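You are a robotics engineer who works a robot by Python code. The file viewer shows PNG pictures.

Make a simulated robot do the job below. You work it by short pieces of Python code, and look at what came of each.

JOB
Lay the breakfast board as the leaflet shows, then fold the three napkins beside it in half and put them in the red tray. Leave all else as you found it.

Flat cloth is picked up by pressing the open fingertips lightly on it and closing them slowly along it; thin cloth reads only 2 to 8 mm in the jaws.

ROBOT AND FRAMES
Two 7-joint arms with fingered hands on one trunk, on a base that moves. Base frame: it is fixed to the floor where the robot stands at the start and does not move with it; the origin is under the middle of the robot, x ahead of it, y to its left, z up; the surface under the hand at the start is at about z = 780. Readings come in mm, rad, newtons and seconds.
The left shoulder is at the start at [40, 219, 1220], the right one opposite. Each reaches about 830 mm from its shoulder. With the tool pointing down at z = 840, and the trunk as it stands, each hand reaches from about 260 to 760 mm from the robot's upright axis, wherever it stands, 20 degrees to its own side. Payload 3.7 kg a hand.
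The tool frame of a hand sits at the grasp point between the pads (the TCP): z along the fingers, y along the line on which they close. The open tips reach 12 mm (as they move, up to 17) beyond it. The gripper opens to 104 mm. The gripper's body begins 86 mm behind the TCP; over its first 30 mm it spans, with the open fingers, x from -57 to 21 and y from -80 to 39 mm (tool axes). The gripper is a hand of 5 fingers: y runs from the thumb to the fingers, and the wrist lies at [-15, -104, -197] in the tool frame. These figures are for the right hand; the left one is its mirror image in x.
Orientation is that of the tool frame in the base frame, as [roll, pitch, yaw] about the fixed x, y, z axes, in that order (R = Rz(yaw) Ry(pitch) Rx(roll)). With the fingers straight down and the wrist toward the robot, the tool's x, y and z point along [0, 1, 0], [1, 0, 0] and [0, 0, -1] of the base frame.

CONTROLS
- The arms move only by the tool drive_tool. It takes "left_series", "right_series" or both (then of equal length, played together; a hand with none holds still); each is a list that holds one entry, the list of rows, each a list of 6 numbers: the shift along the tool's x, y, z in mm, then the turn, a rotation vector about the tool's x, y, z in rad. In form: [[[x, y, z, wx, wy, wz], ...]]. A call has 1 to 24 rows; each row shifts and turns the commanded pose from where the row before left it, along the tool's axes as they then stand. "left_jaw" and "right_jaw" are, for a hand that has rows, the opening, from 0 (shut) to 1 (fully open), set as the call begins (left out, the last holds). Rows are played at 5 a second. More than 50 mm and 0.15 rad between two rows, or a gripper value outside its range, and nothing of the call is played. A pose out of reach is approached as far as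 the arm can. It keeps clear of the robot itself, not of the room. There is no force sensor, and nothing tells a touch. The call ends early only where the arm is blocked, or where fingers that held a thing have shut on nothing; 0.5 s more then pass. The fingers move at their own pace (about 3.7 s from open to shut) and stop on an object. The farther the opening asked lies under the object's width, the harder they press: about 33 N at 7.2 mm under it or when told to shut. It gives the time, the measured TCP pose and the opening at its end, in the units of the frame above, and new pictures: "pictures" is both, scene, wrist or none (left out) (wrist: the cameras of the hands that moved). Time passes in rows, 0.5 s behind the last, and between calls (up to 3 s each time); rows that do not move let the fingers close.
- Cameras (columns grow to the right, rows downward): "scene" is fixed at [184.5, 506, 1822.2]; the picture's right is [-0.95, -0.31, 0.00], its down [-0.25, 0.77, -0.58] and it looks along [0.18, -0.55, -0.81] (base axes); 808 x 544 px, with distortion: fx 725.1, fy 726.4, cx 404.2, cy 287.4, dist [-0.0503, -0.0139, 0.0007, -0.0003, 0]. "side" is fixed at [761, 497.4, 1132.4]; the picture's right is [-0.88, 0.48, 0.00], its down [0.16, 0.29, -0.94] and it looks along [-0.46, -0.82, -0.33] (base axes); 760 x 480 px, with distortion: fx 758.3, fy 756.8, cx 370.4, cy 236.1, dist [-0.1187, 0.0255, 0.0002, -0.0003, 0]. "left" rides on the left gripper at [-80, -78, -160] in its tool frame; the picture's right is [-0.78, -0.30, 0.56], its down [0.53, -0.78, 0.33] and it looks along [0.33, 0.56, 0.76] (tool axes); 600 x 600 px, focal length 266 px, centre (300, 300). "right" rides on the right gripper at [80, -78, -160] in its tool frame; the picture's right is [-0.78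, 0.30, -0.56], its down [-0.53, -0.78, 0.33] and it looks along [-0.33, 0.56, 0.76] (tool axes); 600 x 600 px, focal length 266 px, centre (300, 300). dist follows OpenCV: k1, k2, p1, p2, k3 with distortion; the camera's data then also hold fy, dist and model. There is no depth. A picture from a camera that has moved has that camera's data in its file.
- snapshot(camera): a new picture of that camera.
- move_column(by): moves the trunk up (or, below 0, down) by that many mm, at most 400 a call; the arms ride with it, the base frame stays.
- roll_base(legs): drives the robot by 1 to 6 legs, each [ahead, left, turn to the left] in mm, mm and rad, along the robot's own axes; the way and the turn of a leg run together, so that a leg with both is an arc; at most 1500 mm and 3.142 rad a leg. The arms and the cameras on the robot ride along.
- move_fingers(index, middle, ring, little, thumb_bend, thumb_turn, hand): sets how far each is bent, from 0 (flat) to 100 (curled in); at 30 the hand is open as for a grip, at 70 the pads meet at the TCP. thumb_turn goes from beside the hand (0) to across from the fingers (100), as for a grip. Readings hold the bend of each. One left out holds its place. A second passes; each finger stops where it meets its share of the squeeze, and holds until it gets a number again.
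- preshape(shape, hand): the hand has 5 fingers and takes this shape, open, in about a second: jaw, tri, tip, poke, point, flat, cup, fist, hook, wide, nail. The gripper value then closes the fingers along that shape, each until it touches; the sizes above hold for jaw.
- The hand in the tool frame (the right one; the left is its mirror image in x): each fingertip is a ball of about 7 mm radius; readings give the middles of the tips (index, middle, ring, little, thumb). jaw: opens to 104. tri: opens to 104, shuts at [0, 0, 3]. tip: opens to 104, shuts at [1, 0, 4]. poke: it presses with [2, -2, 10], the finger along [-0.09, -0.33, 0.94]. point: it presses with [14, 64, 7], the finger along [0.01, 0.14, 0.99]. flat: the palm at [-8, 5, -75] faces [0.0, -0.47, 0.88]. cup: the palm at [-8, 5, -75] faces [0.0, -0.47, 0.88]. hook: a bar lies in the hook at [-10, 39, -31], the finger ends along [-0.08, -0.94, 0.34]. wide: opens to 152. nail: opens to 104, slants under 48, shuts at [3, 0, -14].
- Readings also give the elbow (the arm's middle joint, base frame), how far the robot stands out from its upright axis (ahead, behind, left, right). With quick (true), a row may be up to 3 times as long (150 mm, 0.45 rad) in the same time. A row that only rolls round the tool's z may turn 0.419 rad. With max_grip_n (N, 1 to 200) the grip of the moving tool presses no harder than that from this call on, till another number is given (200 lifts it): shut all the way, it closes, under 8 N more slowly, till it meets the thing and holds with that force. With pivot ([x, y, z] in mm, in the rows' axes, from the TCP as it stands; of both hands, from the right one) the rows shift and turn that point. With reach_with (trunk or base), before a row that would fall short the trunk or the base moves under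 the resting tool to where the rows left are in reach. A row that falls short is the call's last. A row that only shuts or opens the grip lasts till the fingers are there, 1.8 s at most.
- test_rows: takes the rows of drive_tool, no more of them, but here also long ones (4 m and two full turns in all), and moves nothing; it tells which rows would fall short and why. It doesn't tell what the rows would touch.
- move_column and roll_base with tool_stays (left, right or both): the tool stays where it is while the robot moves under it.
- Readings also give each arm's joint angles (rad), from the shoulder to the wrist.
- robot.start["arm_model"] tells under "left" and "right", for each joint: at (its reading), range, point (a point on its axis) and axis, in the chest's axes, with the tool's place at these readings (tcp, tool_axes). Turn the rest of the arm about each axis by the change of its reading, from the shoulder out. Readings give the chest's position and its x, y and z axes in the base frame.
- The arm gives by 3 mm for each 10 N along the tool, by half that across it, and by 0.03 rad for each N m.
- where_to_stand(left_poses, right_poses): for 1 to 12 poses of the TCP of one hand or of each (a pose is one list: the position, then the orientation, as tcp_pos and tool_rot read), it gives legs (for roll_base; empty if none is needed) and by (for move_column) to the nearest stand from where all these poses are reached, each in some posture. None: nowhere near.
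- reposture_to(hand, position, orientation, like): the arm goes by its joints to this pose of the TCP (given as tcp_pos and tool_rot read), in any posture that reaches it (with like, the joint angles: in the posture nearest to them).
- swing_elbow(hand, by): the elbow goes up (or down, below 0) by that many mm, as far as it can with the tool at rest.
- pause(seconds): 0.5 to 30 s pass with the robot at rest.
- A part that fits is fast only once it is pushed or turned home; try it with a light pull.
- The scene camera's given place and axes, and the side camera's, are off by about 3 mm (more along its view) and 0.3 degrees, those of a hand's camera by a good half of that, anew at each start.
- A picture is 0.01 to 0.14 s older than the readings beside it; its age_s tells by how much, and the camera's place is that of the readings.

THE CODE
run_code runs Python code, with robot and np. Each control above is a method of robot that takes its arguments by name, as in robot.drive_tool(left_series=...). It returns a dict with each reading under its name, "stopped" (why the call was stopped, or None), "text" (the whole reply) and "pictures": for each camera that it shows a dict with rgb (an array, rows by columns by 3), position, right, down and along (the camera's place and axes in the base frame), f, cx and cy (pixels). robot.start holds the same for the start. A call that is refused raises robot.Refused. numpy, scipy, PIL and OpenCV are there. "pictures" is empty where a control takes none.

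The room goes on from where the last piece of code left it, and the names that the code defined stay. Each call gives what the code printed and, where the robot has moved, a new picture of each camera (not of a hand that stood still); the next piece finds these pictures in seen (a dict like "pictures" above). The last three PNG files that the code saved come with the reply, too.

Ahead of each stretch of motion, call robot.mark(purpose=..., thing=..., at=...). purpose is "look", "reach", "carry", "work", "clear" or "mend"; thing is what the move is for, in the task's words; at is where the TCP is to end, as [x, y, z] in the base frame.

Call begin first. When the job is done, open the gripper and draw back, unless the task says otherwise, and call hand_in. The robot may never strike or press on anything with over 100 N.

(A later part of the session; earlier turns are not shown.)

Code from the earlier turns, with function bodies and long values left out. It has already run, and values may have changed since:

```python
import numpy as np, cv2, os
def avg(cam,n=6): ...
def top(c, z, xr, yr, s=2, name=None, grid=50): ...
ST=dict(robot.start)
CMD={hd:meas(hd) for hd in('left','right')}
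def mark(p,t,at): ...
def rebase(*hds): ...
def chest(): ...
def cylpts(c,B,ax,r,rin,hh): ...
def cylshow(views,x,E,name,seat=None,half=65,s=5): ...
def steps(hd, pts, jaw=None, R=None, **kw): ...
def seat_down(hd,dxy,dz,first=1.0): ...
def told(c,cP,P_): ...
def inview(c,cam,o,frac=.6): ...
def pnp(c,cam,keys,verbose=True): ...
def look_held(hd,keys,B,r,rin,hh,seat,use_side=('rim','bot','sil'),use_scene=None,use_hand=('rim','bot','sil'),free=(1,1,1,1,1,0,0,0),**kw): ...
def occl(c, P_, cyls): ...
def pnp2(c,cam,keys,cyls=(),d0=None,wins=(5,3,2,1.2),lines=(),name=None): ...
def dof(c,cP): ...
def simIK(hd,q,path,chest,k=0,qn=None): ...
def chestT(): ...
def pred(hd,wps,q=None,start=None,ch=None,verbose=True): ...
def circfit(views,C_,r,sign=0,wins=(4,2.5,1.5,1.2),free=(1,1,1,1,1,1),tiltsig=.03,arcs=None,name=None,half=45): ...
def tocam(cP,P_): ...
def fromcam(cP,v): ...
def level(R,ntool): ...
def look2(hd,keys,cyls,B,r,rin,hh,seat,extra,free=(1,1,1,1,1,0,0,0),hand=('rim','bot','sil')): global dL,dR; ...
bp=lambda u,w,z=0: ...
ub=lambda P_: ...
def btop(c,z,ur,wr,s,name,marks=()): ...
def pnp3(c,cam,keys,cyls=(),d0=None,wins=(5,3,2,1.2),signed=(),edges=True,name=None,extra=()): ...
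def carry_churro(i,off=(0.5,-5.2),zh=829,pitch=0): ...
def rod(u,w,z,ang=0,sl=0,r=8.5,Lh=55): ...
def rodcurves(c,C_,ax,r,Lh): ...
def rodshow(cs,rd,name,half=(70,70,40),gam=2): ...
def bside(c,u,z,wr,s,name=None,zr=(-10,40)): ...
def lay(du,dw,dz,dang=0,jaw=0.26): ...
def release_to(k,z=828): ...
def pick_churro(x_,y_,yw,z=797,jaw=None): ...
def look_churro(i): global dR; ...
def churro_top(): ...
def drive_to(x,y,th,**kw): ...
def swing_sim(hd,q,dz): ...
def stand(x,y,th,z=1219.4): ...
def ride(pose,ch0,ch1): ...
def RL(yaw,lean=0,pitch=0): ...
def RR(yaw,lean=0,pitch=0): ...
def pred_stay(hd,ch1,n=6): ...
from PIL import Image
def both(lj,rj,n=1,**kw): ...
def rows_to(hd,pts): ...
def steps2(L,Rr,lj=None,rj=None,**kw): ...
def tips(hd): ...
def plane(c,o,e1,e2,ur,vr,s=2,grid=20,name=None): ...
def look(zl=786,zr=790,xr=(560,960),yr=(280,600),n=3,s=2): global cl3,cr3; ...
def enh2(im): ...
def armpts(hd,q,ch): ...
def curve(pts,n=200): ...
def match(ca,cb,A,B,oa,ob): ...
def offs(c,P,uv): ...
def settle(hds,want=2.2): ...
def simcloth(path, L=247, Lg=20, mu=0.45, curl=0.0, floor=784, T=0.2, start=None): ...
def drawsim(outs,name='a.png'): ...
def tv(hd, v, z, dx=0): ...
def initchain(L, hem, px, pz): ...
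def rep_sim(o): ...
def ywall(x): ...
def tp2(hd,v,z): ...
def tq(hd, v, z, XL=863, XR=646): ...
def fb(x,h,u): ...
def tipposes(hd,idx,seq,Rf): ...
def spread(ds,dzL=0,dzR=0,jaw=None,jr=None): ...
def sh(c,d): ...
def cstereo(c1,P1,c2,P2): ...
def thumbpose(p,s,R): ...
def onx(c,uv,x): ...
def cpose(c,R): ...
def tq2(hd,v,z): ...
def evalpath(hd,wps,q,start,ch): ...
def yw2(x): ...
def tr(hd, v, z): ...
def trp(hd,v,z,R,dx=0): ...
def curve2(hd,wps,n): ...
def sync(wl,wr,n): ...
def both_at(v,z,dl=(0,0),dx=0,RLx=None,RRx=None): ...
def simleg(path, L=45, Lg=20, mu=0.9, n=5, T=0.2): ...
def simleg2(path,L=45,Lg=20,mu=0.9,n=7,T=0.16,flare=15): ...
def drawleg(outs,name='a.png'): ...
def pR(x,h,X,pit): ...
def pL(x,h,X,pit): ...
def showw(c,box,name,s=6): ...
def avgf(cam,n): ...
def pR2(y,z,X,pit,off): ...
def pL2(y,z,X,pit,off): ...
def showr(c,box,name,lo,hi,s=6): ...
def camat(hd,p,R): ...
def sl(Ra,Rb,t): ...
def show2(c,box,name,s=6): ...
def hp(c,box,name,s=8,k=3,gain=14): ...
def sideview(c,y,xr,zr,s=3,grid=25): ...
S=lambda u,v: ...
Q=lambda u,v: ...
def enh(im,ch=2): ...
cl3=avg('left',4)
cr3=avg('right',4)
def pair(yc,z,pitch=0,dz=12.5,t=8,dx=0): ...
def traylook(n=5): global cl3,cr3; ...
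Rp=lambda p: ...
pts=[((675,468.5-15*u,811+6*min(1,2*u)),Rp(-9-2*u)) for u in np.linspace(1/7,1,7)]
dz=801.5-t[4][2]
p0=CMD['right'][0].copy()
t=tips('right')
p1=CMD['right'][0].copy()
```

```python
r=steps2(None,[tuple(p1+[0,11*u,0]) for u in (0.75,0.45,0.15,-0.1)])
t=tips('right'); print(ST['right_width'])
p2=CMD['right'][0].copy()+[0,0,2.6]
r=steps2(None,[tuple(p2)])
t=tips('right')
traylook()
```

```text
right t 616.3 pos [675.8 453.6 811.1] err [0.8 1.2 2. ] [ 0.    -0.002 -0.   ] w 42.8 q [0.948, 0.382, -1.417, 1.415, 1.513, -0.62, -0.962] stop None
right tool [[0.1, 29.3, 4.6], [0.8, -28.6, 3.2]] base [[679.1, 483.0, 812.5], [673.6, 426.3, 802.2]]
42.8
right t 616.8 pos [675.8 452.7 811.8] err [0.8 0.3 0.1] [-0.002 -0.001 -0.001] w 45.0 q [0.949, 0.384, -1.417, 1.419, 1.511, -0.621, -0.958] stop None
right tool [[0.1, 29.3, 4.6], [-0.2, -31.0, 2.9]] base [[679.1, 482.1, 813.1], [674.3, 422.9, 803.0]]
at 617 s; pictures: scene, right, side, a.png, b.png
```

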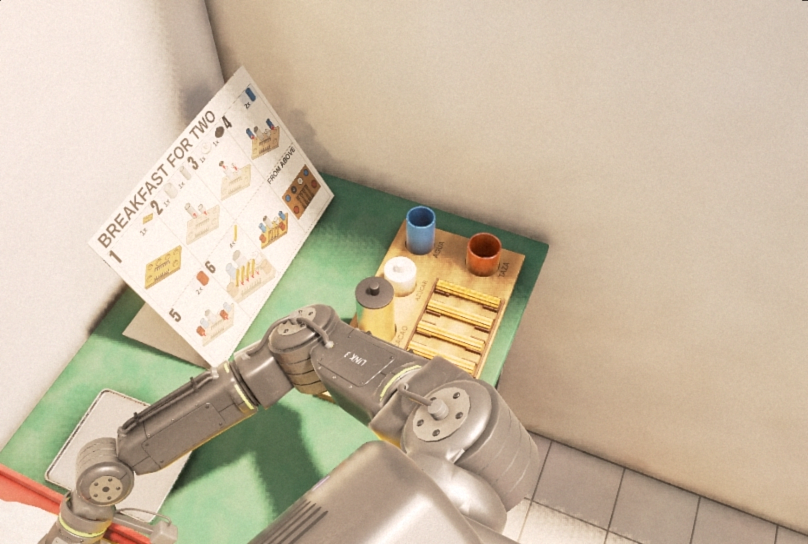

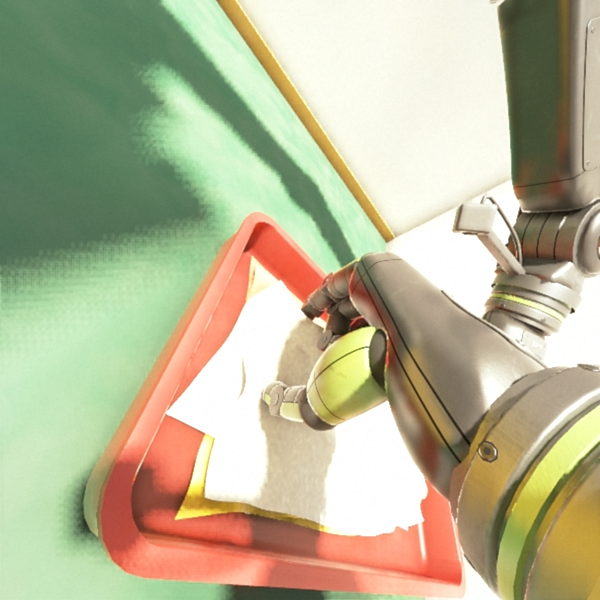

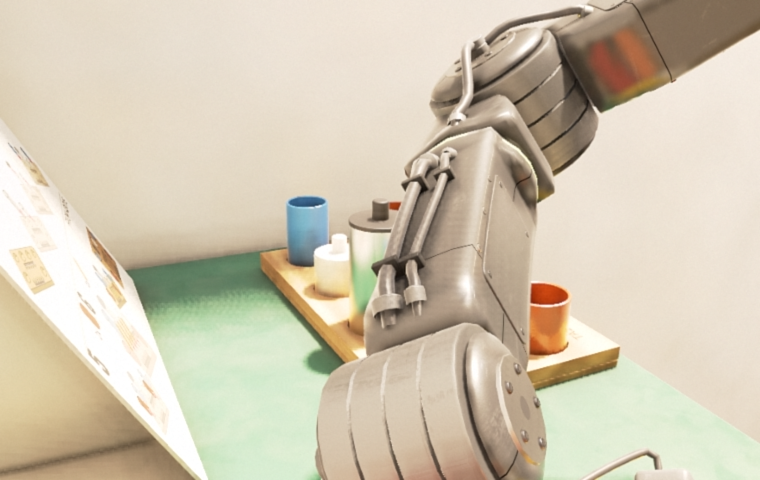

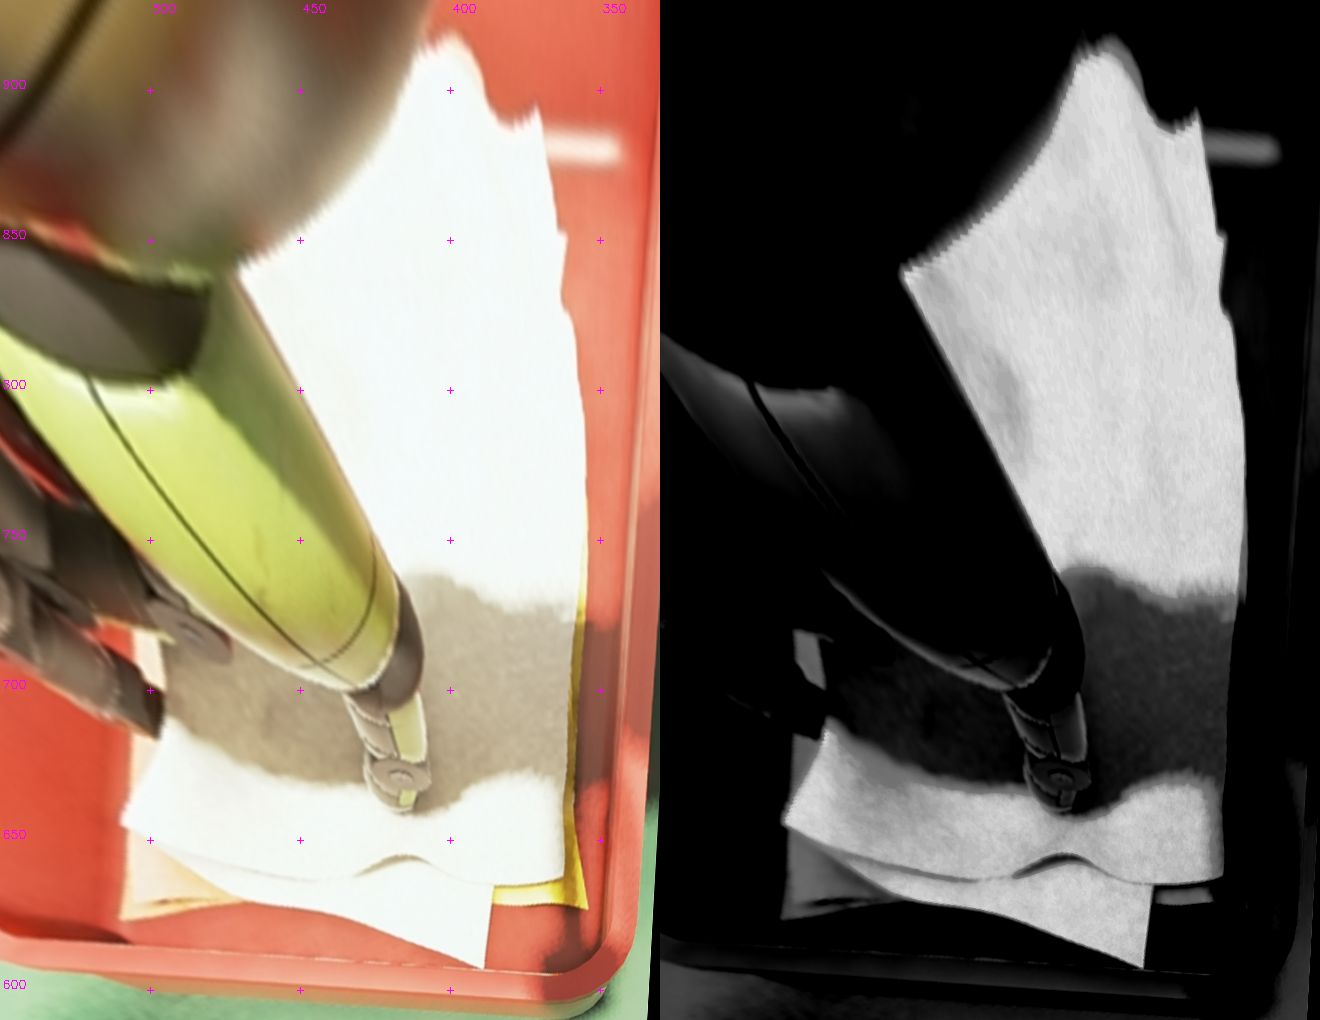

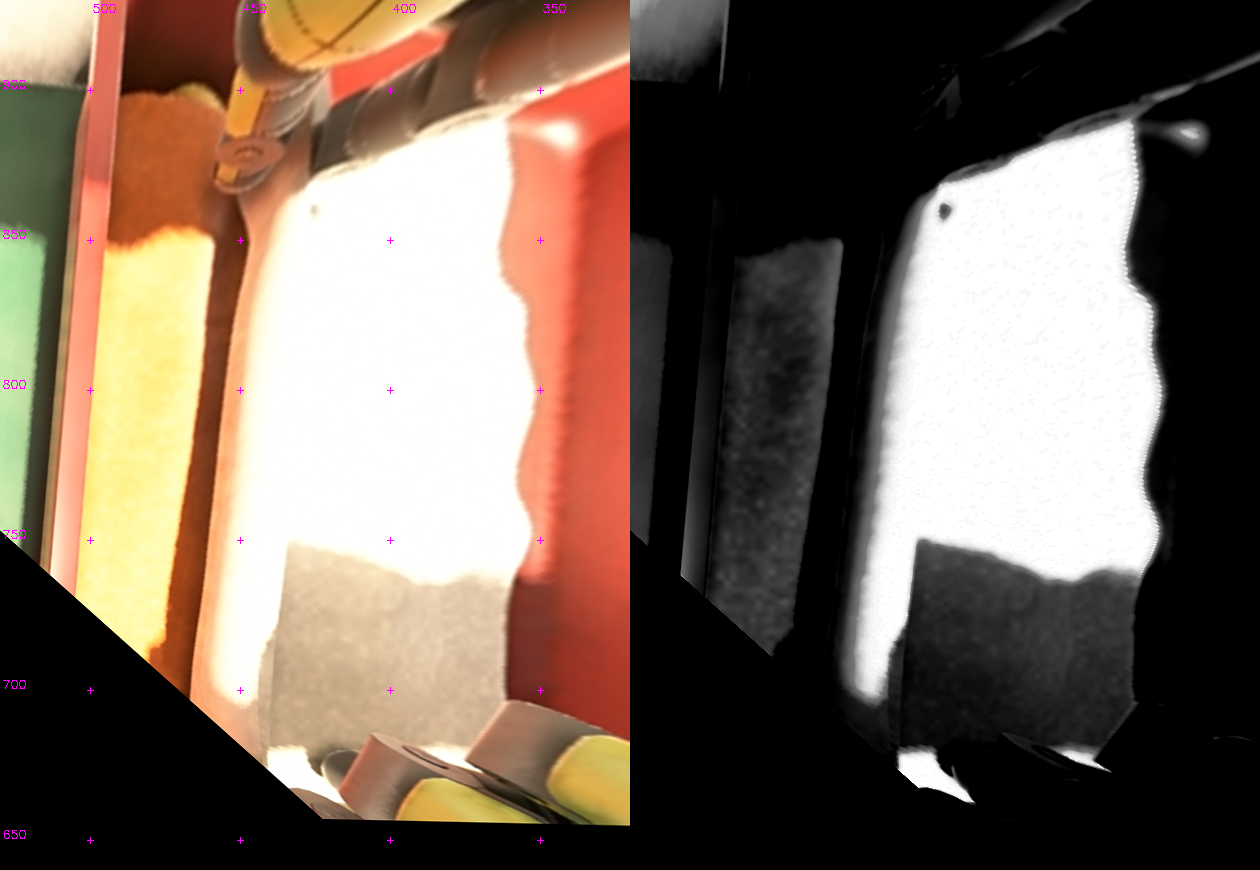

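```python
p2=CMD['right'][0].copy()
r=steps2(None,[tuple(p2+[0,10*u,0]) for u in (0.25,0.5,0.75,1)])
t=tips('right')
def nearlook(n=4):
    global cr3
    cr3=avg('right',n)
    t=top(cr3,801,(595,760),(335,545),3.4,grid=0); t2=top(cr3,801,(595,760),(335,545),3.4,grid=25)
    Image.fromarray(np.hstack([t2,enh(t)])).save('a.png')
prev=np.hstack([top(cr3,801,(595,760),(335,545),3.4,grid=25),enh(top(cr3,801,(595,760),(335,545),3.4,grid=0))])
nearlook()
Image.fromarray(np.vstack([prev,np.array(Image.open('a.png'))])).save('a.png')
```

```text
right t 618.2 pos [675.4 462.1 812.6] err [ 0.4 -0.3  0.9] [ 0.    -0.002 -0.   ] w 44.2 q [0.951, 0.363, -1.422, 1.415, 1.489, -0.616, -0.932] stop None
right tool [[0.1, 29.3, 4.6], [0.0, -29.5, 3.2]] base [[678.7, 491.5, 814.0], [673.9, 433.8, 803.7]]
at 618 s; pictures: scene, right, side, a.png
```

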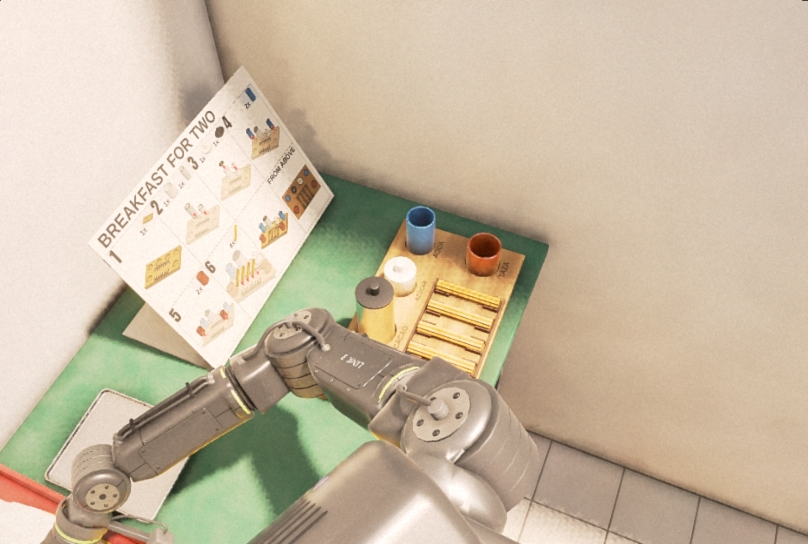

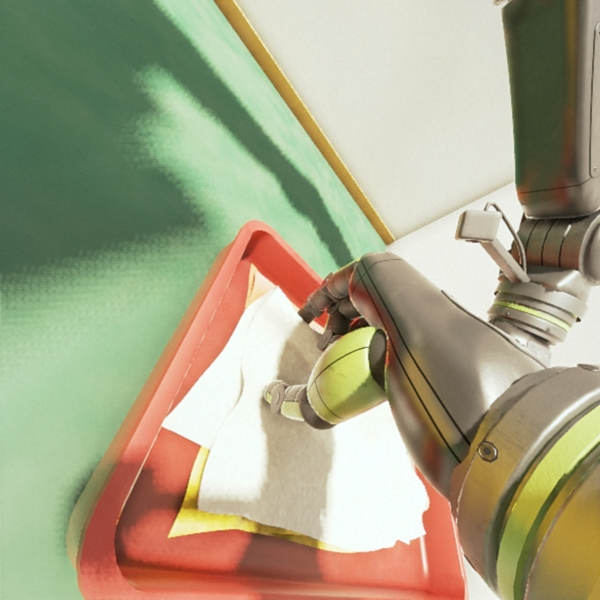

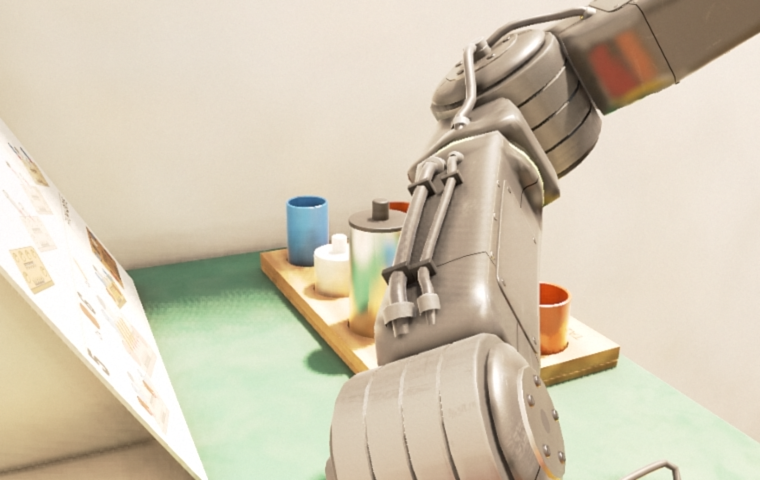

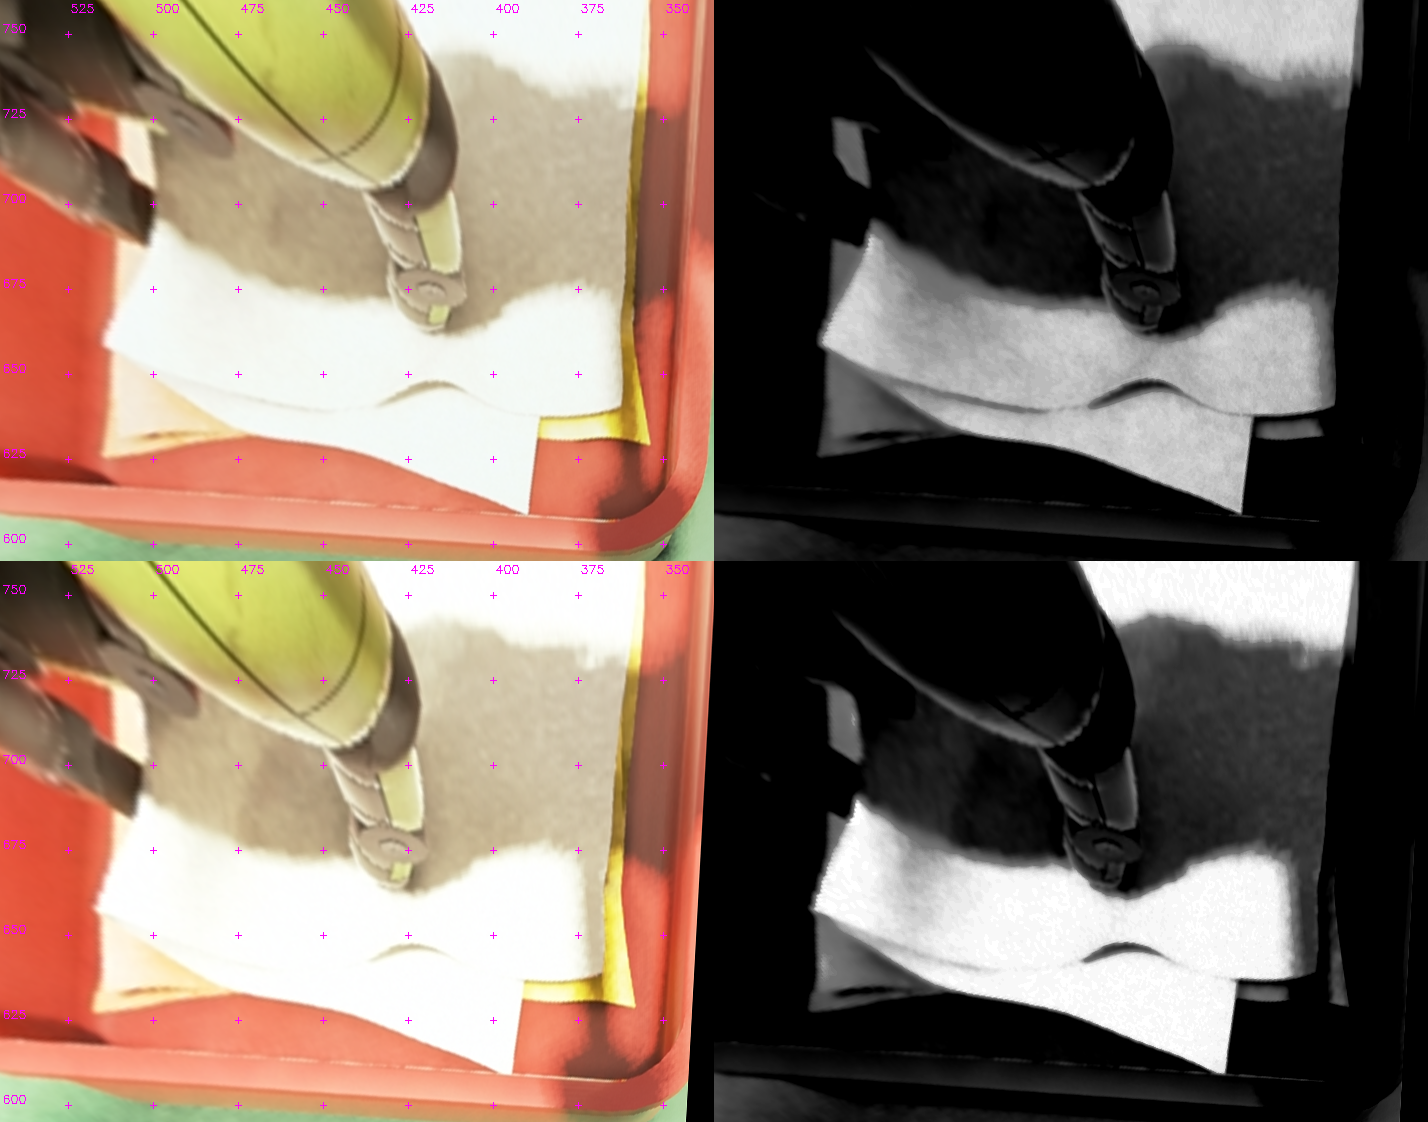

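```python
mark('mend','white napkin',(676,470,812))
pts=[((675.5,463+7*u,814.5-2.5*u),Rp(-11+8*u)) for u in np.linspace(1/8,1,8)]
r=steps2(None,pts,rj=0,max_grip_n=6)
print(ST['right_width']); tips('right')
if r['stopped']: rebase('right')
r=steps2(None,[tuple(CMD['right'][0]+[0,-1,4]),tuple(CMD['right'][0]+[0,-3,12]),tuple(CMD['right'][0]+[0,-6,22])])
print(ST['right_width']); tips('right')
traylook(3)
```

```text
right t 620.3 pos [675.3 470.1 812.4] err [-0.2  0.1  0.4] [-0.001 -0.003 -0.   ] w 0.0 q [1.026, 0.297, -1.494, 1.417, 1.312, -0.7, -0.716] stop None
0.0
right tool [[1.2, 6.9, 4.1], [-0.6, -6.3, 3.9]] base [[675.6, 477.2, 808.5], [676.3, 463.9, 808.4]]
right t 621.4 pos [675.5 463.8 834.8] err [ 0.  -0.2  0.8] [-0.001 -0.003 -0.   ] w 0.0 q [1.058, 0.328, -1.475, 1.475, 1.316, -0.737, -0.682] stop None
0.0
right tool [[1.6, 4.3, 4.1], [-0.6, -8.3, 3.9]] base [[675.2, 468.4, 830.7], [676.3, 455.6, 830.7]]
at 621 s; pictures: scene, right, side, a.png, b.png
```

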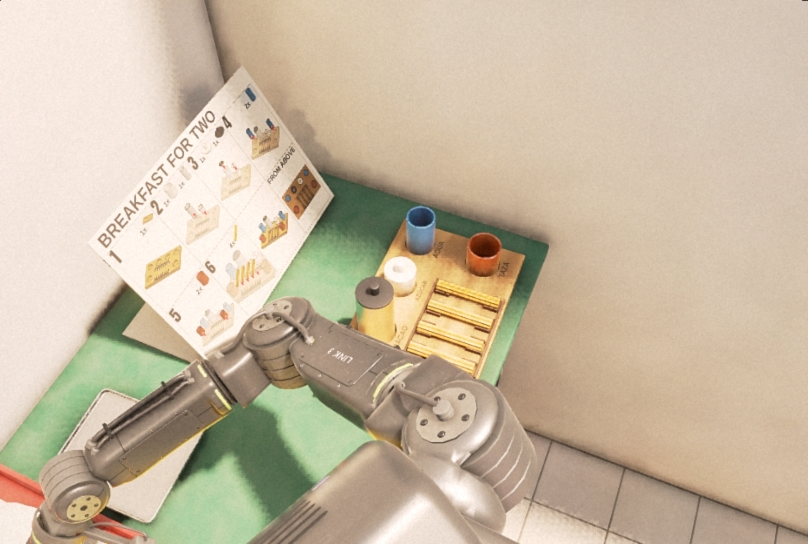

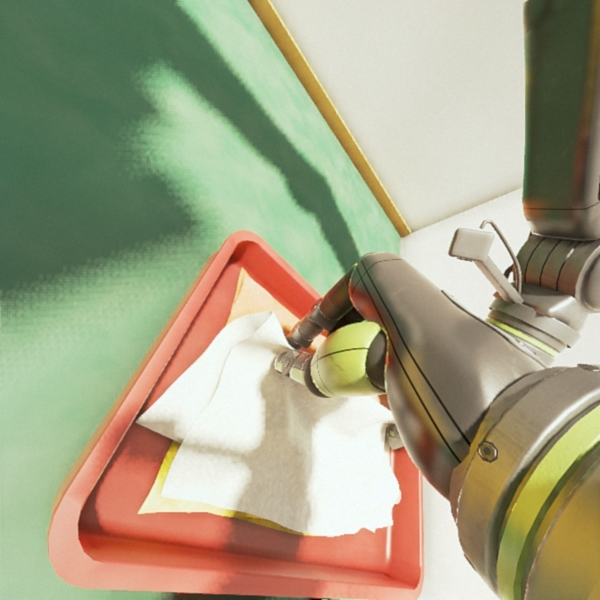

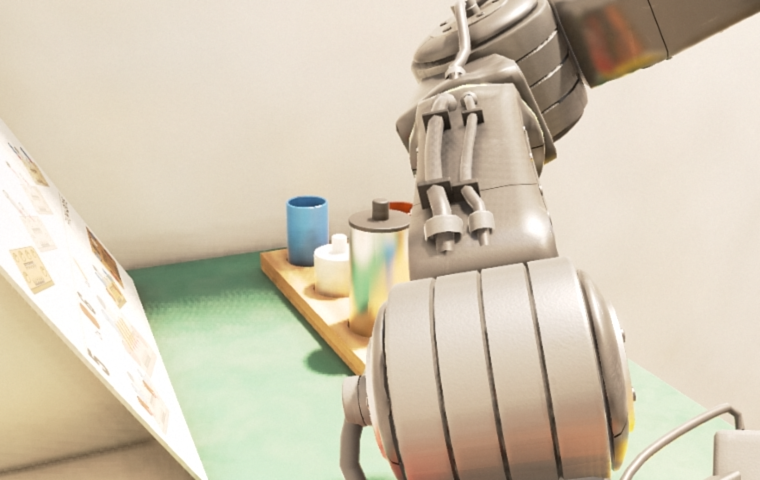

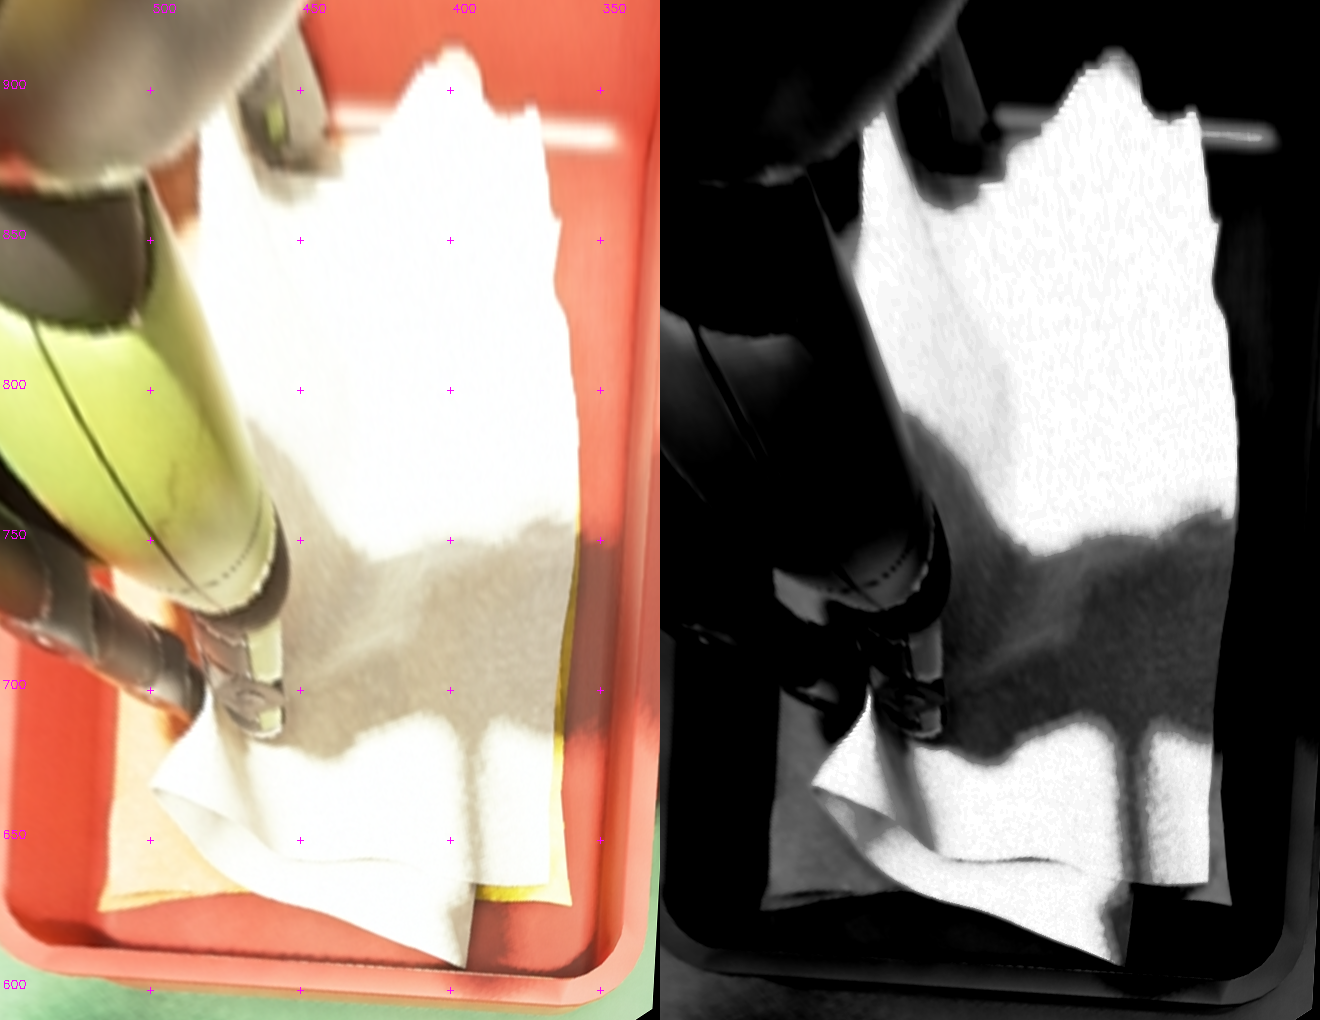

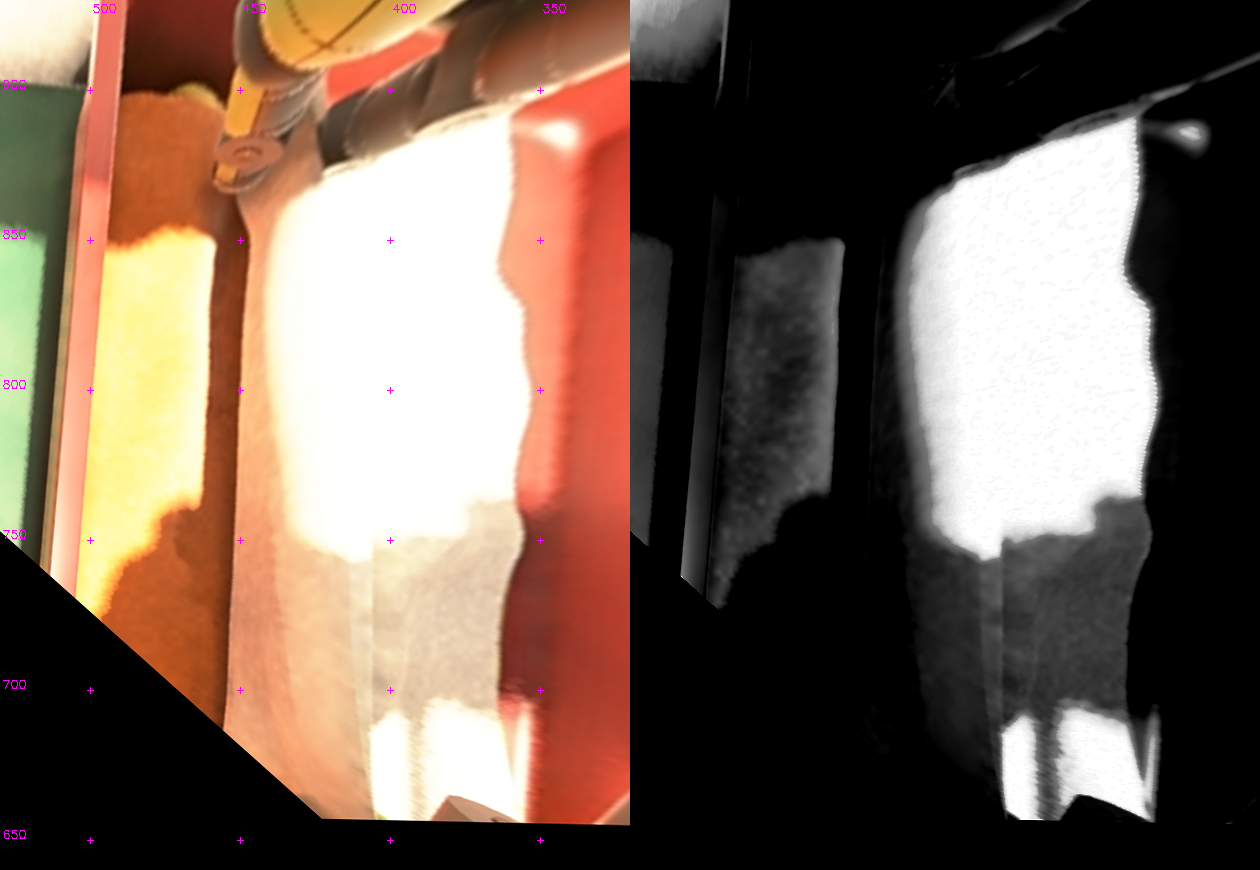

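```python
cr3=avg('right',6)
Image.fromarray(cr3['rgb'][280:430,190:370]).resize((1260,1050),Image.BICUBIC).save('a.png')
Image.fromarray(cl3['rgb'][0:260,360:600]).resize((960,1040),Image.BICUBIC).save('b.png')
```

```text
at 621 s; pictures: a.png, b.png
```

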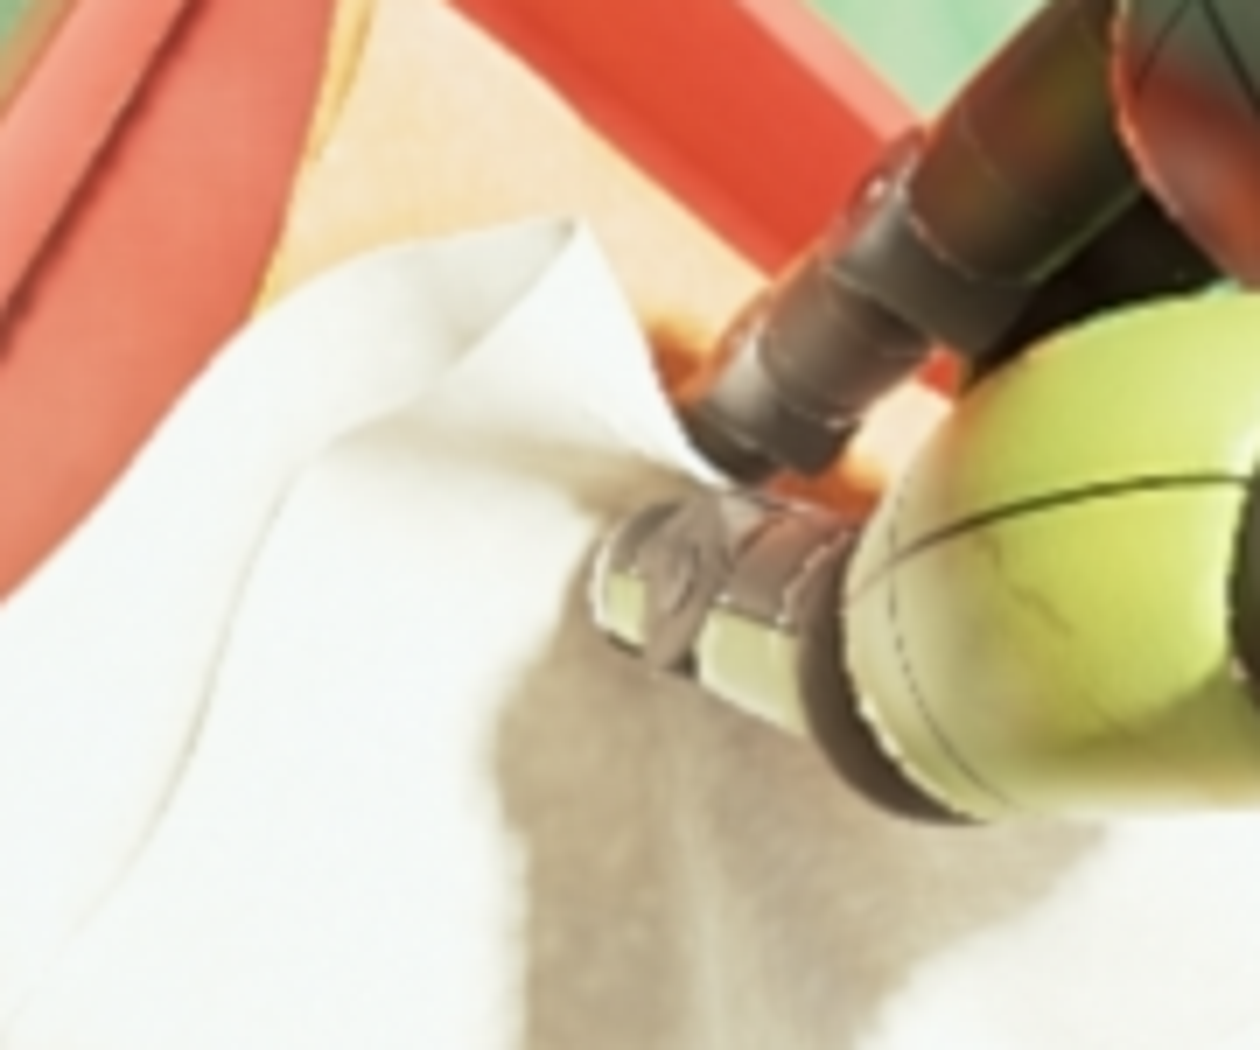

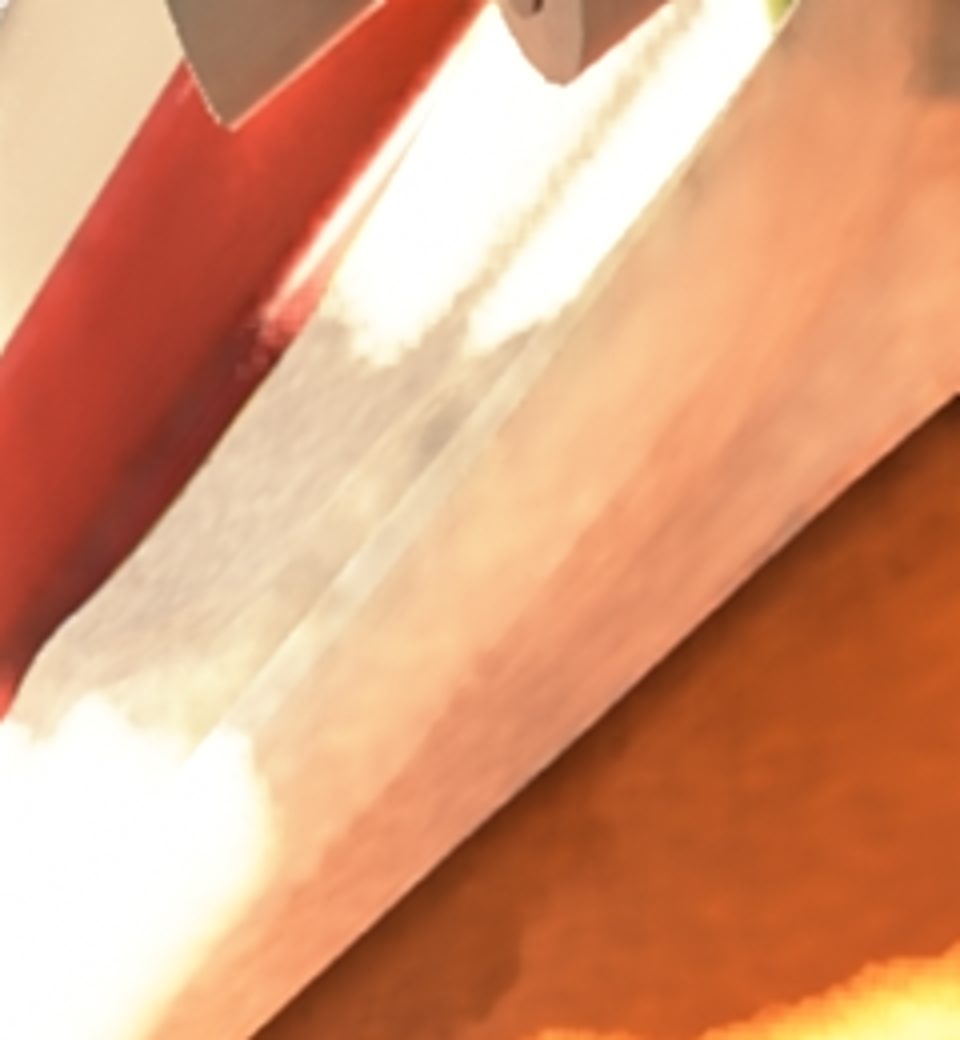

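```python
pts=[(675.5,463,836),(675.5,463,836),(675.5,463,835),(675.5,463,830),(675.5,464,822),(675.5,464,816),(675.5,464,814)]
r=steps2(None,pts,rj=0.33,max_grip_n=6)
print(ST['right_width']); tips('right')
c_a=avg('right',2)
r=steps2(None,[(675.5,464,814)]*3,rj=0,max_grip_n=6)
print(ST['right_width']); tips('right')
cr3=avg('right',3)
Image.fromarray(np.hstack([c_a['rgb'][260:440,190:370],cr3['rgb'][260:440,190:370]])).resize((1440,720),Image.BICUBIC).save('a.png')
```

```text
right t 623.1 pos [676.2 463.6 814.7] err [ 0.7 -0.4  0.7] [-0.001 -0.003 -0.   ] w 35.5 q [1.038, 0.314, -1.503, 1.426, 1.333, -0.695, -0.724] stop None
35.5
right tool [[-0.3, 24.8, 4.7], [-0.4, -24.9, 3.2]] base [[679.5, 488.4, 811.7], [675.4, 438.9, 810.2]]
right t 625.2 pos [676.2 463.6 815. ] err [ 0.7 -0.4  1. ] [ 0.001 -0.004  0.   ] w 0.0 q [1.038, 0.316, -1.503, 1.426, 1.333, -0.695, -0.723] stop None
0.0
right tool [[3.1, 5.4, 5.3], [0.1, -5.1, 3.5]] base [[674.8, 469.5, 809.5], [676.5, 458.7, 811.3]]
at 625 s; pictures: scene, right, side, a.png
```

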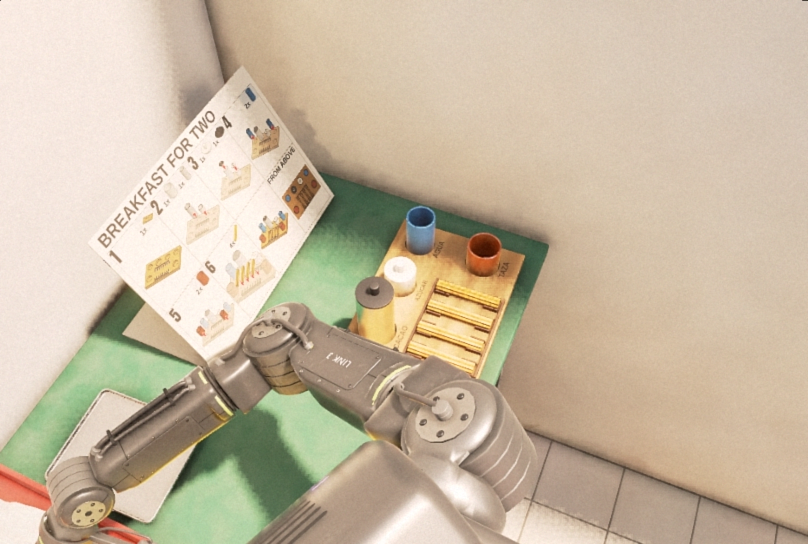

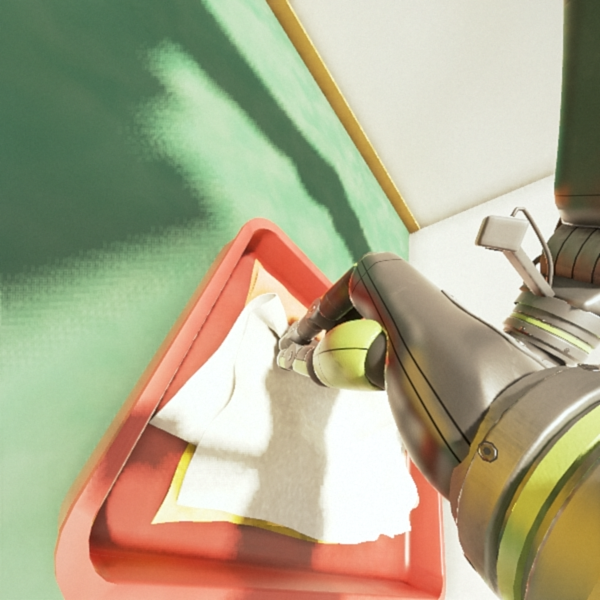

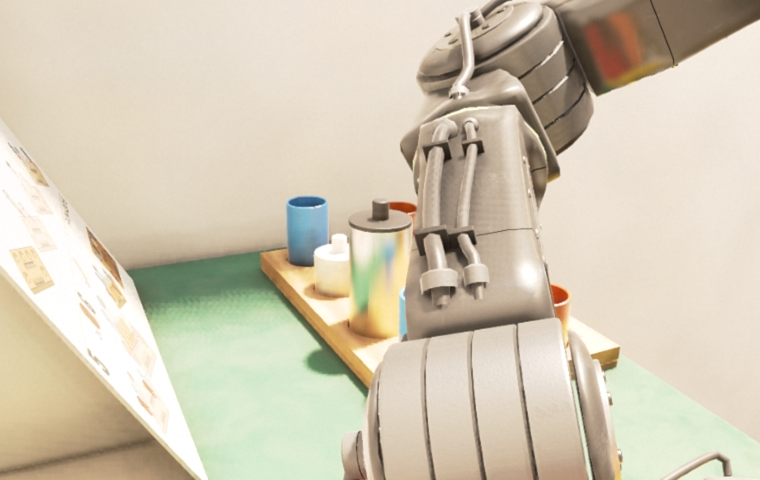

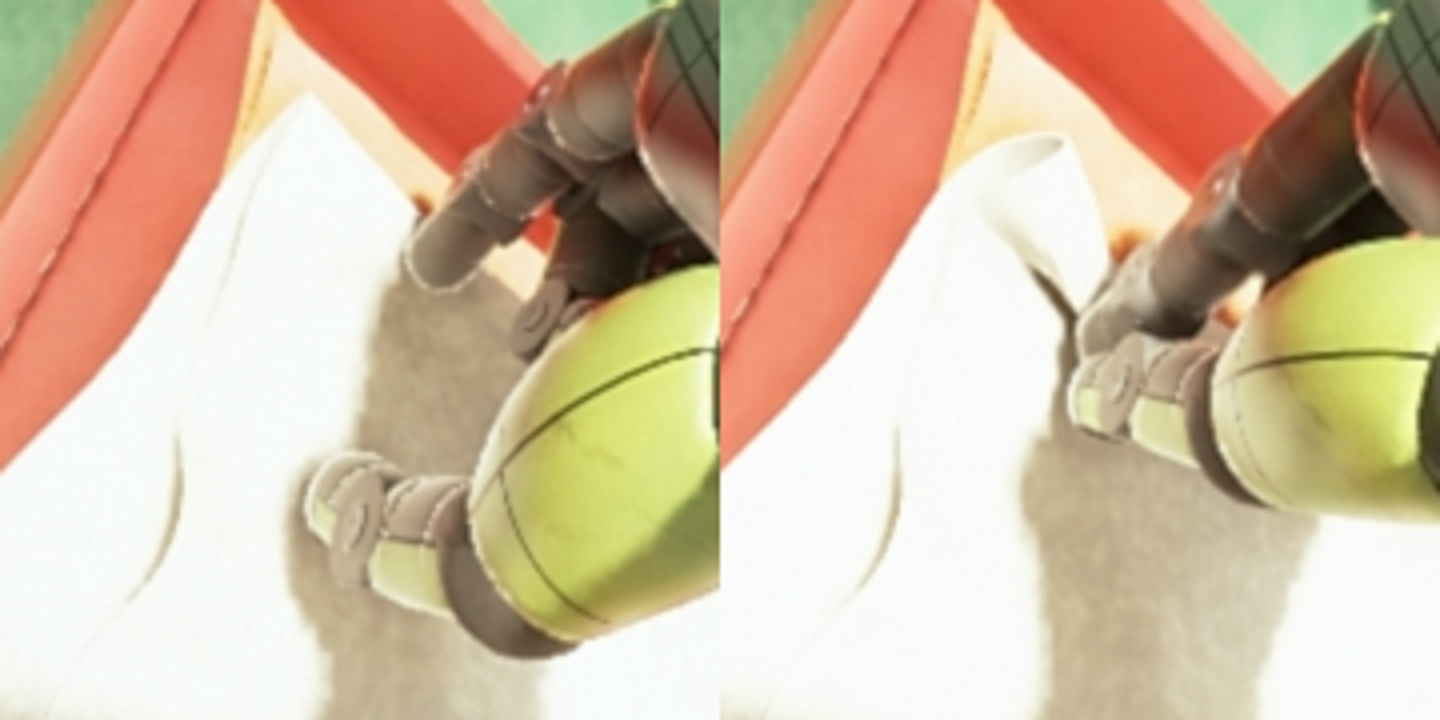

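```python
pts=[((675.5,464,817),Rp(-3)),((675.5,465,824),Rp(-3)),((675.5,468,830),Rp(-2)),((675.5,472,832),Rp(-2)),((675.5,476,832),Rp(-1)),((675.5,478,831),Rp(-1)),((675.5,479,830),Rp(-1))]
r=steps2(None,pts,rj=0.43,max_grip_n=6)
print(ST['right_width']); tips('right')
traylook(3)
Image.fromarray(cr3['rgb'][240:440,170:370]).resize((1000,1000),Image.BICUBIC).save('c.png')
```

```text
right t 628.1 pos [676.1 479.5 830.5] err [0.6 0.5 0.5] [-0.001 -0.002  0.   ] w 44.3 q [1.077, 0.271, -1.51, 1.438, 1.278, -0.749, -0.625] stop None
44.3
right tool [[0.2, 28.7, 4.1], [-0.3, -30.9, 3.4]] base [[679.1, 508.1, 827.2], [674.8, 448.7, 826.5]]
at 628 s; pictures: scene, right, side, a.png, b.png, c.png
```

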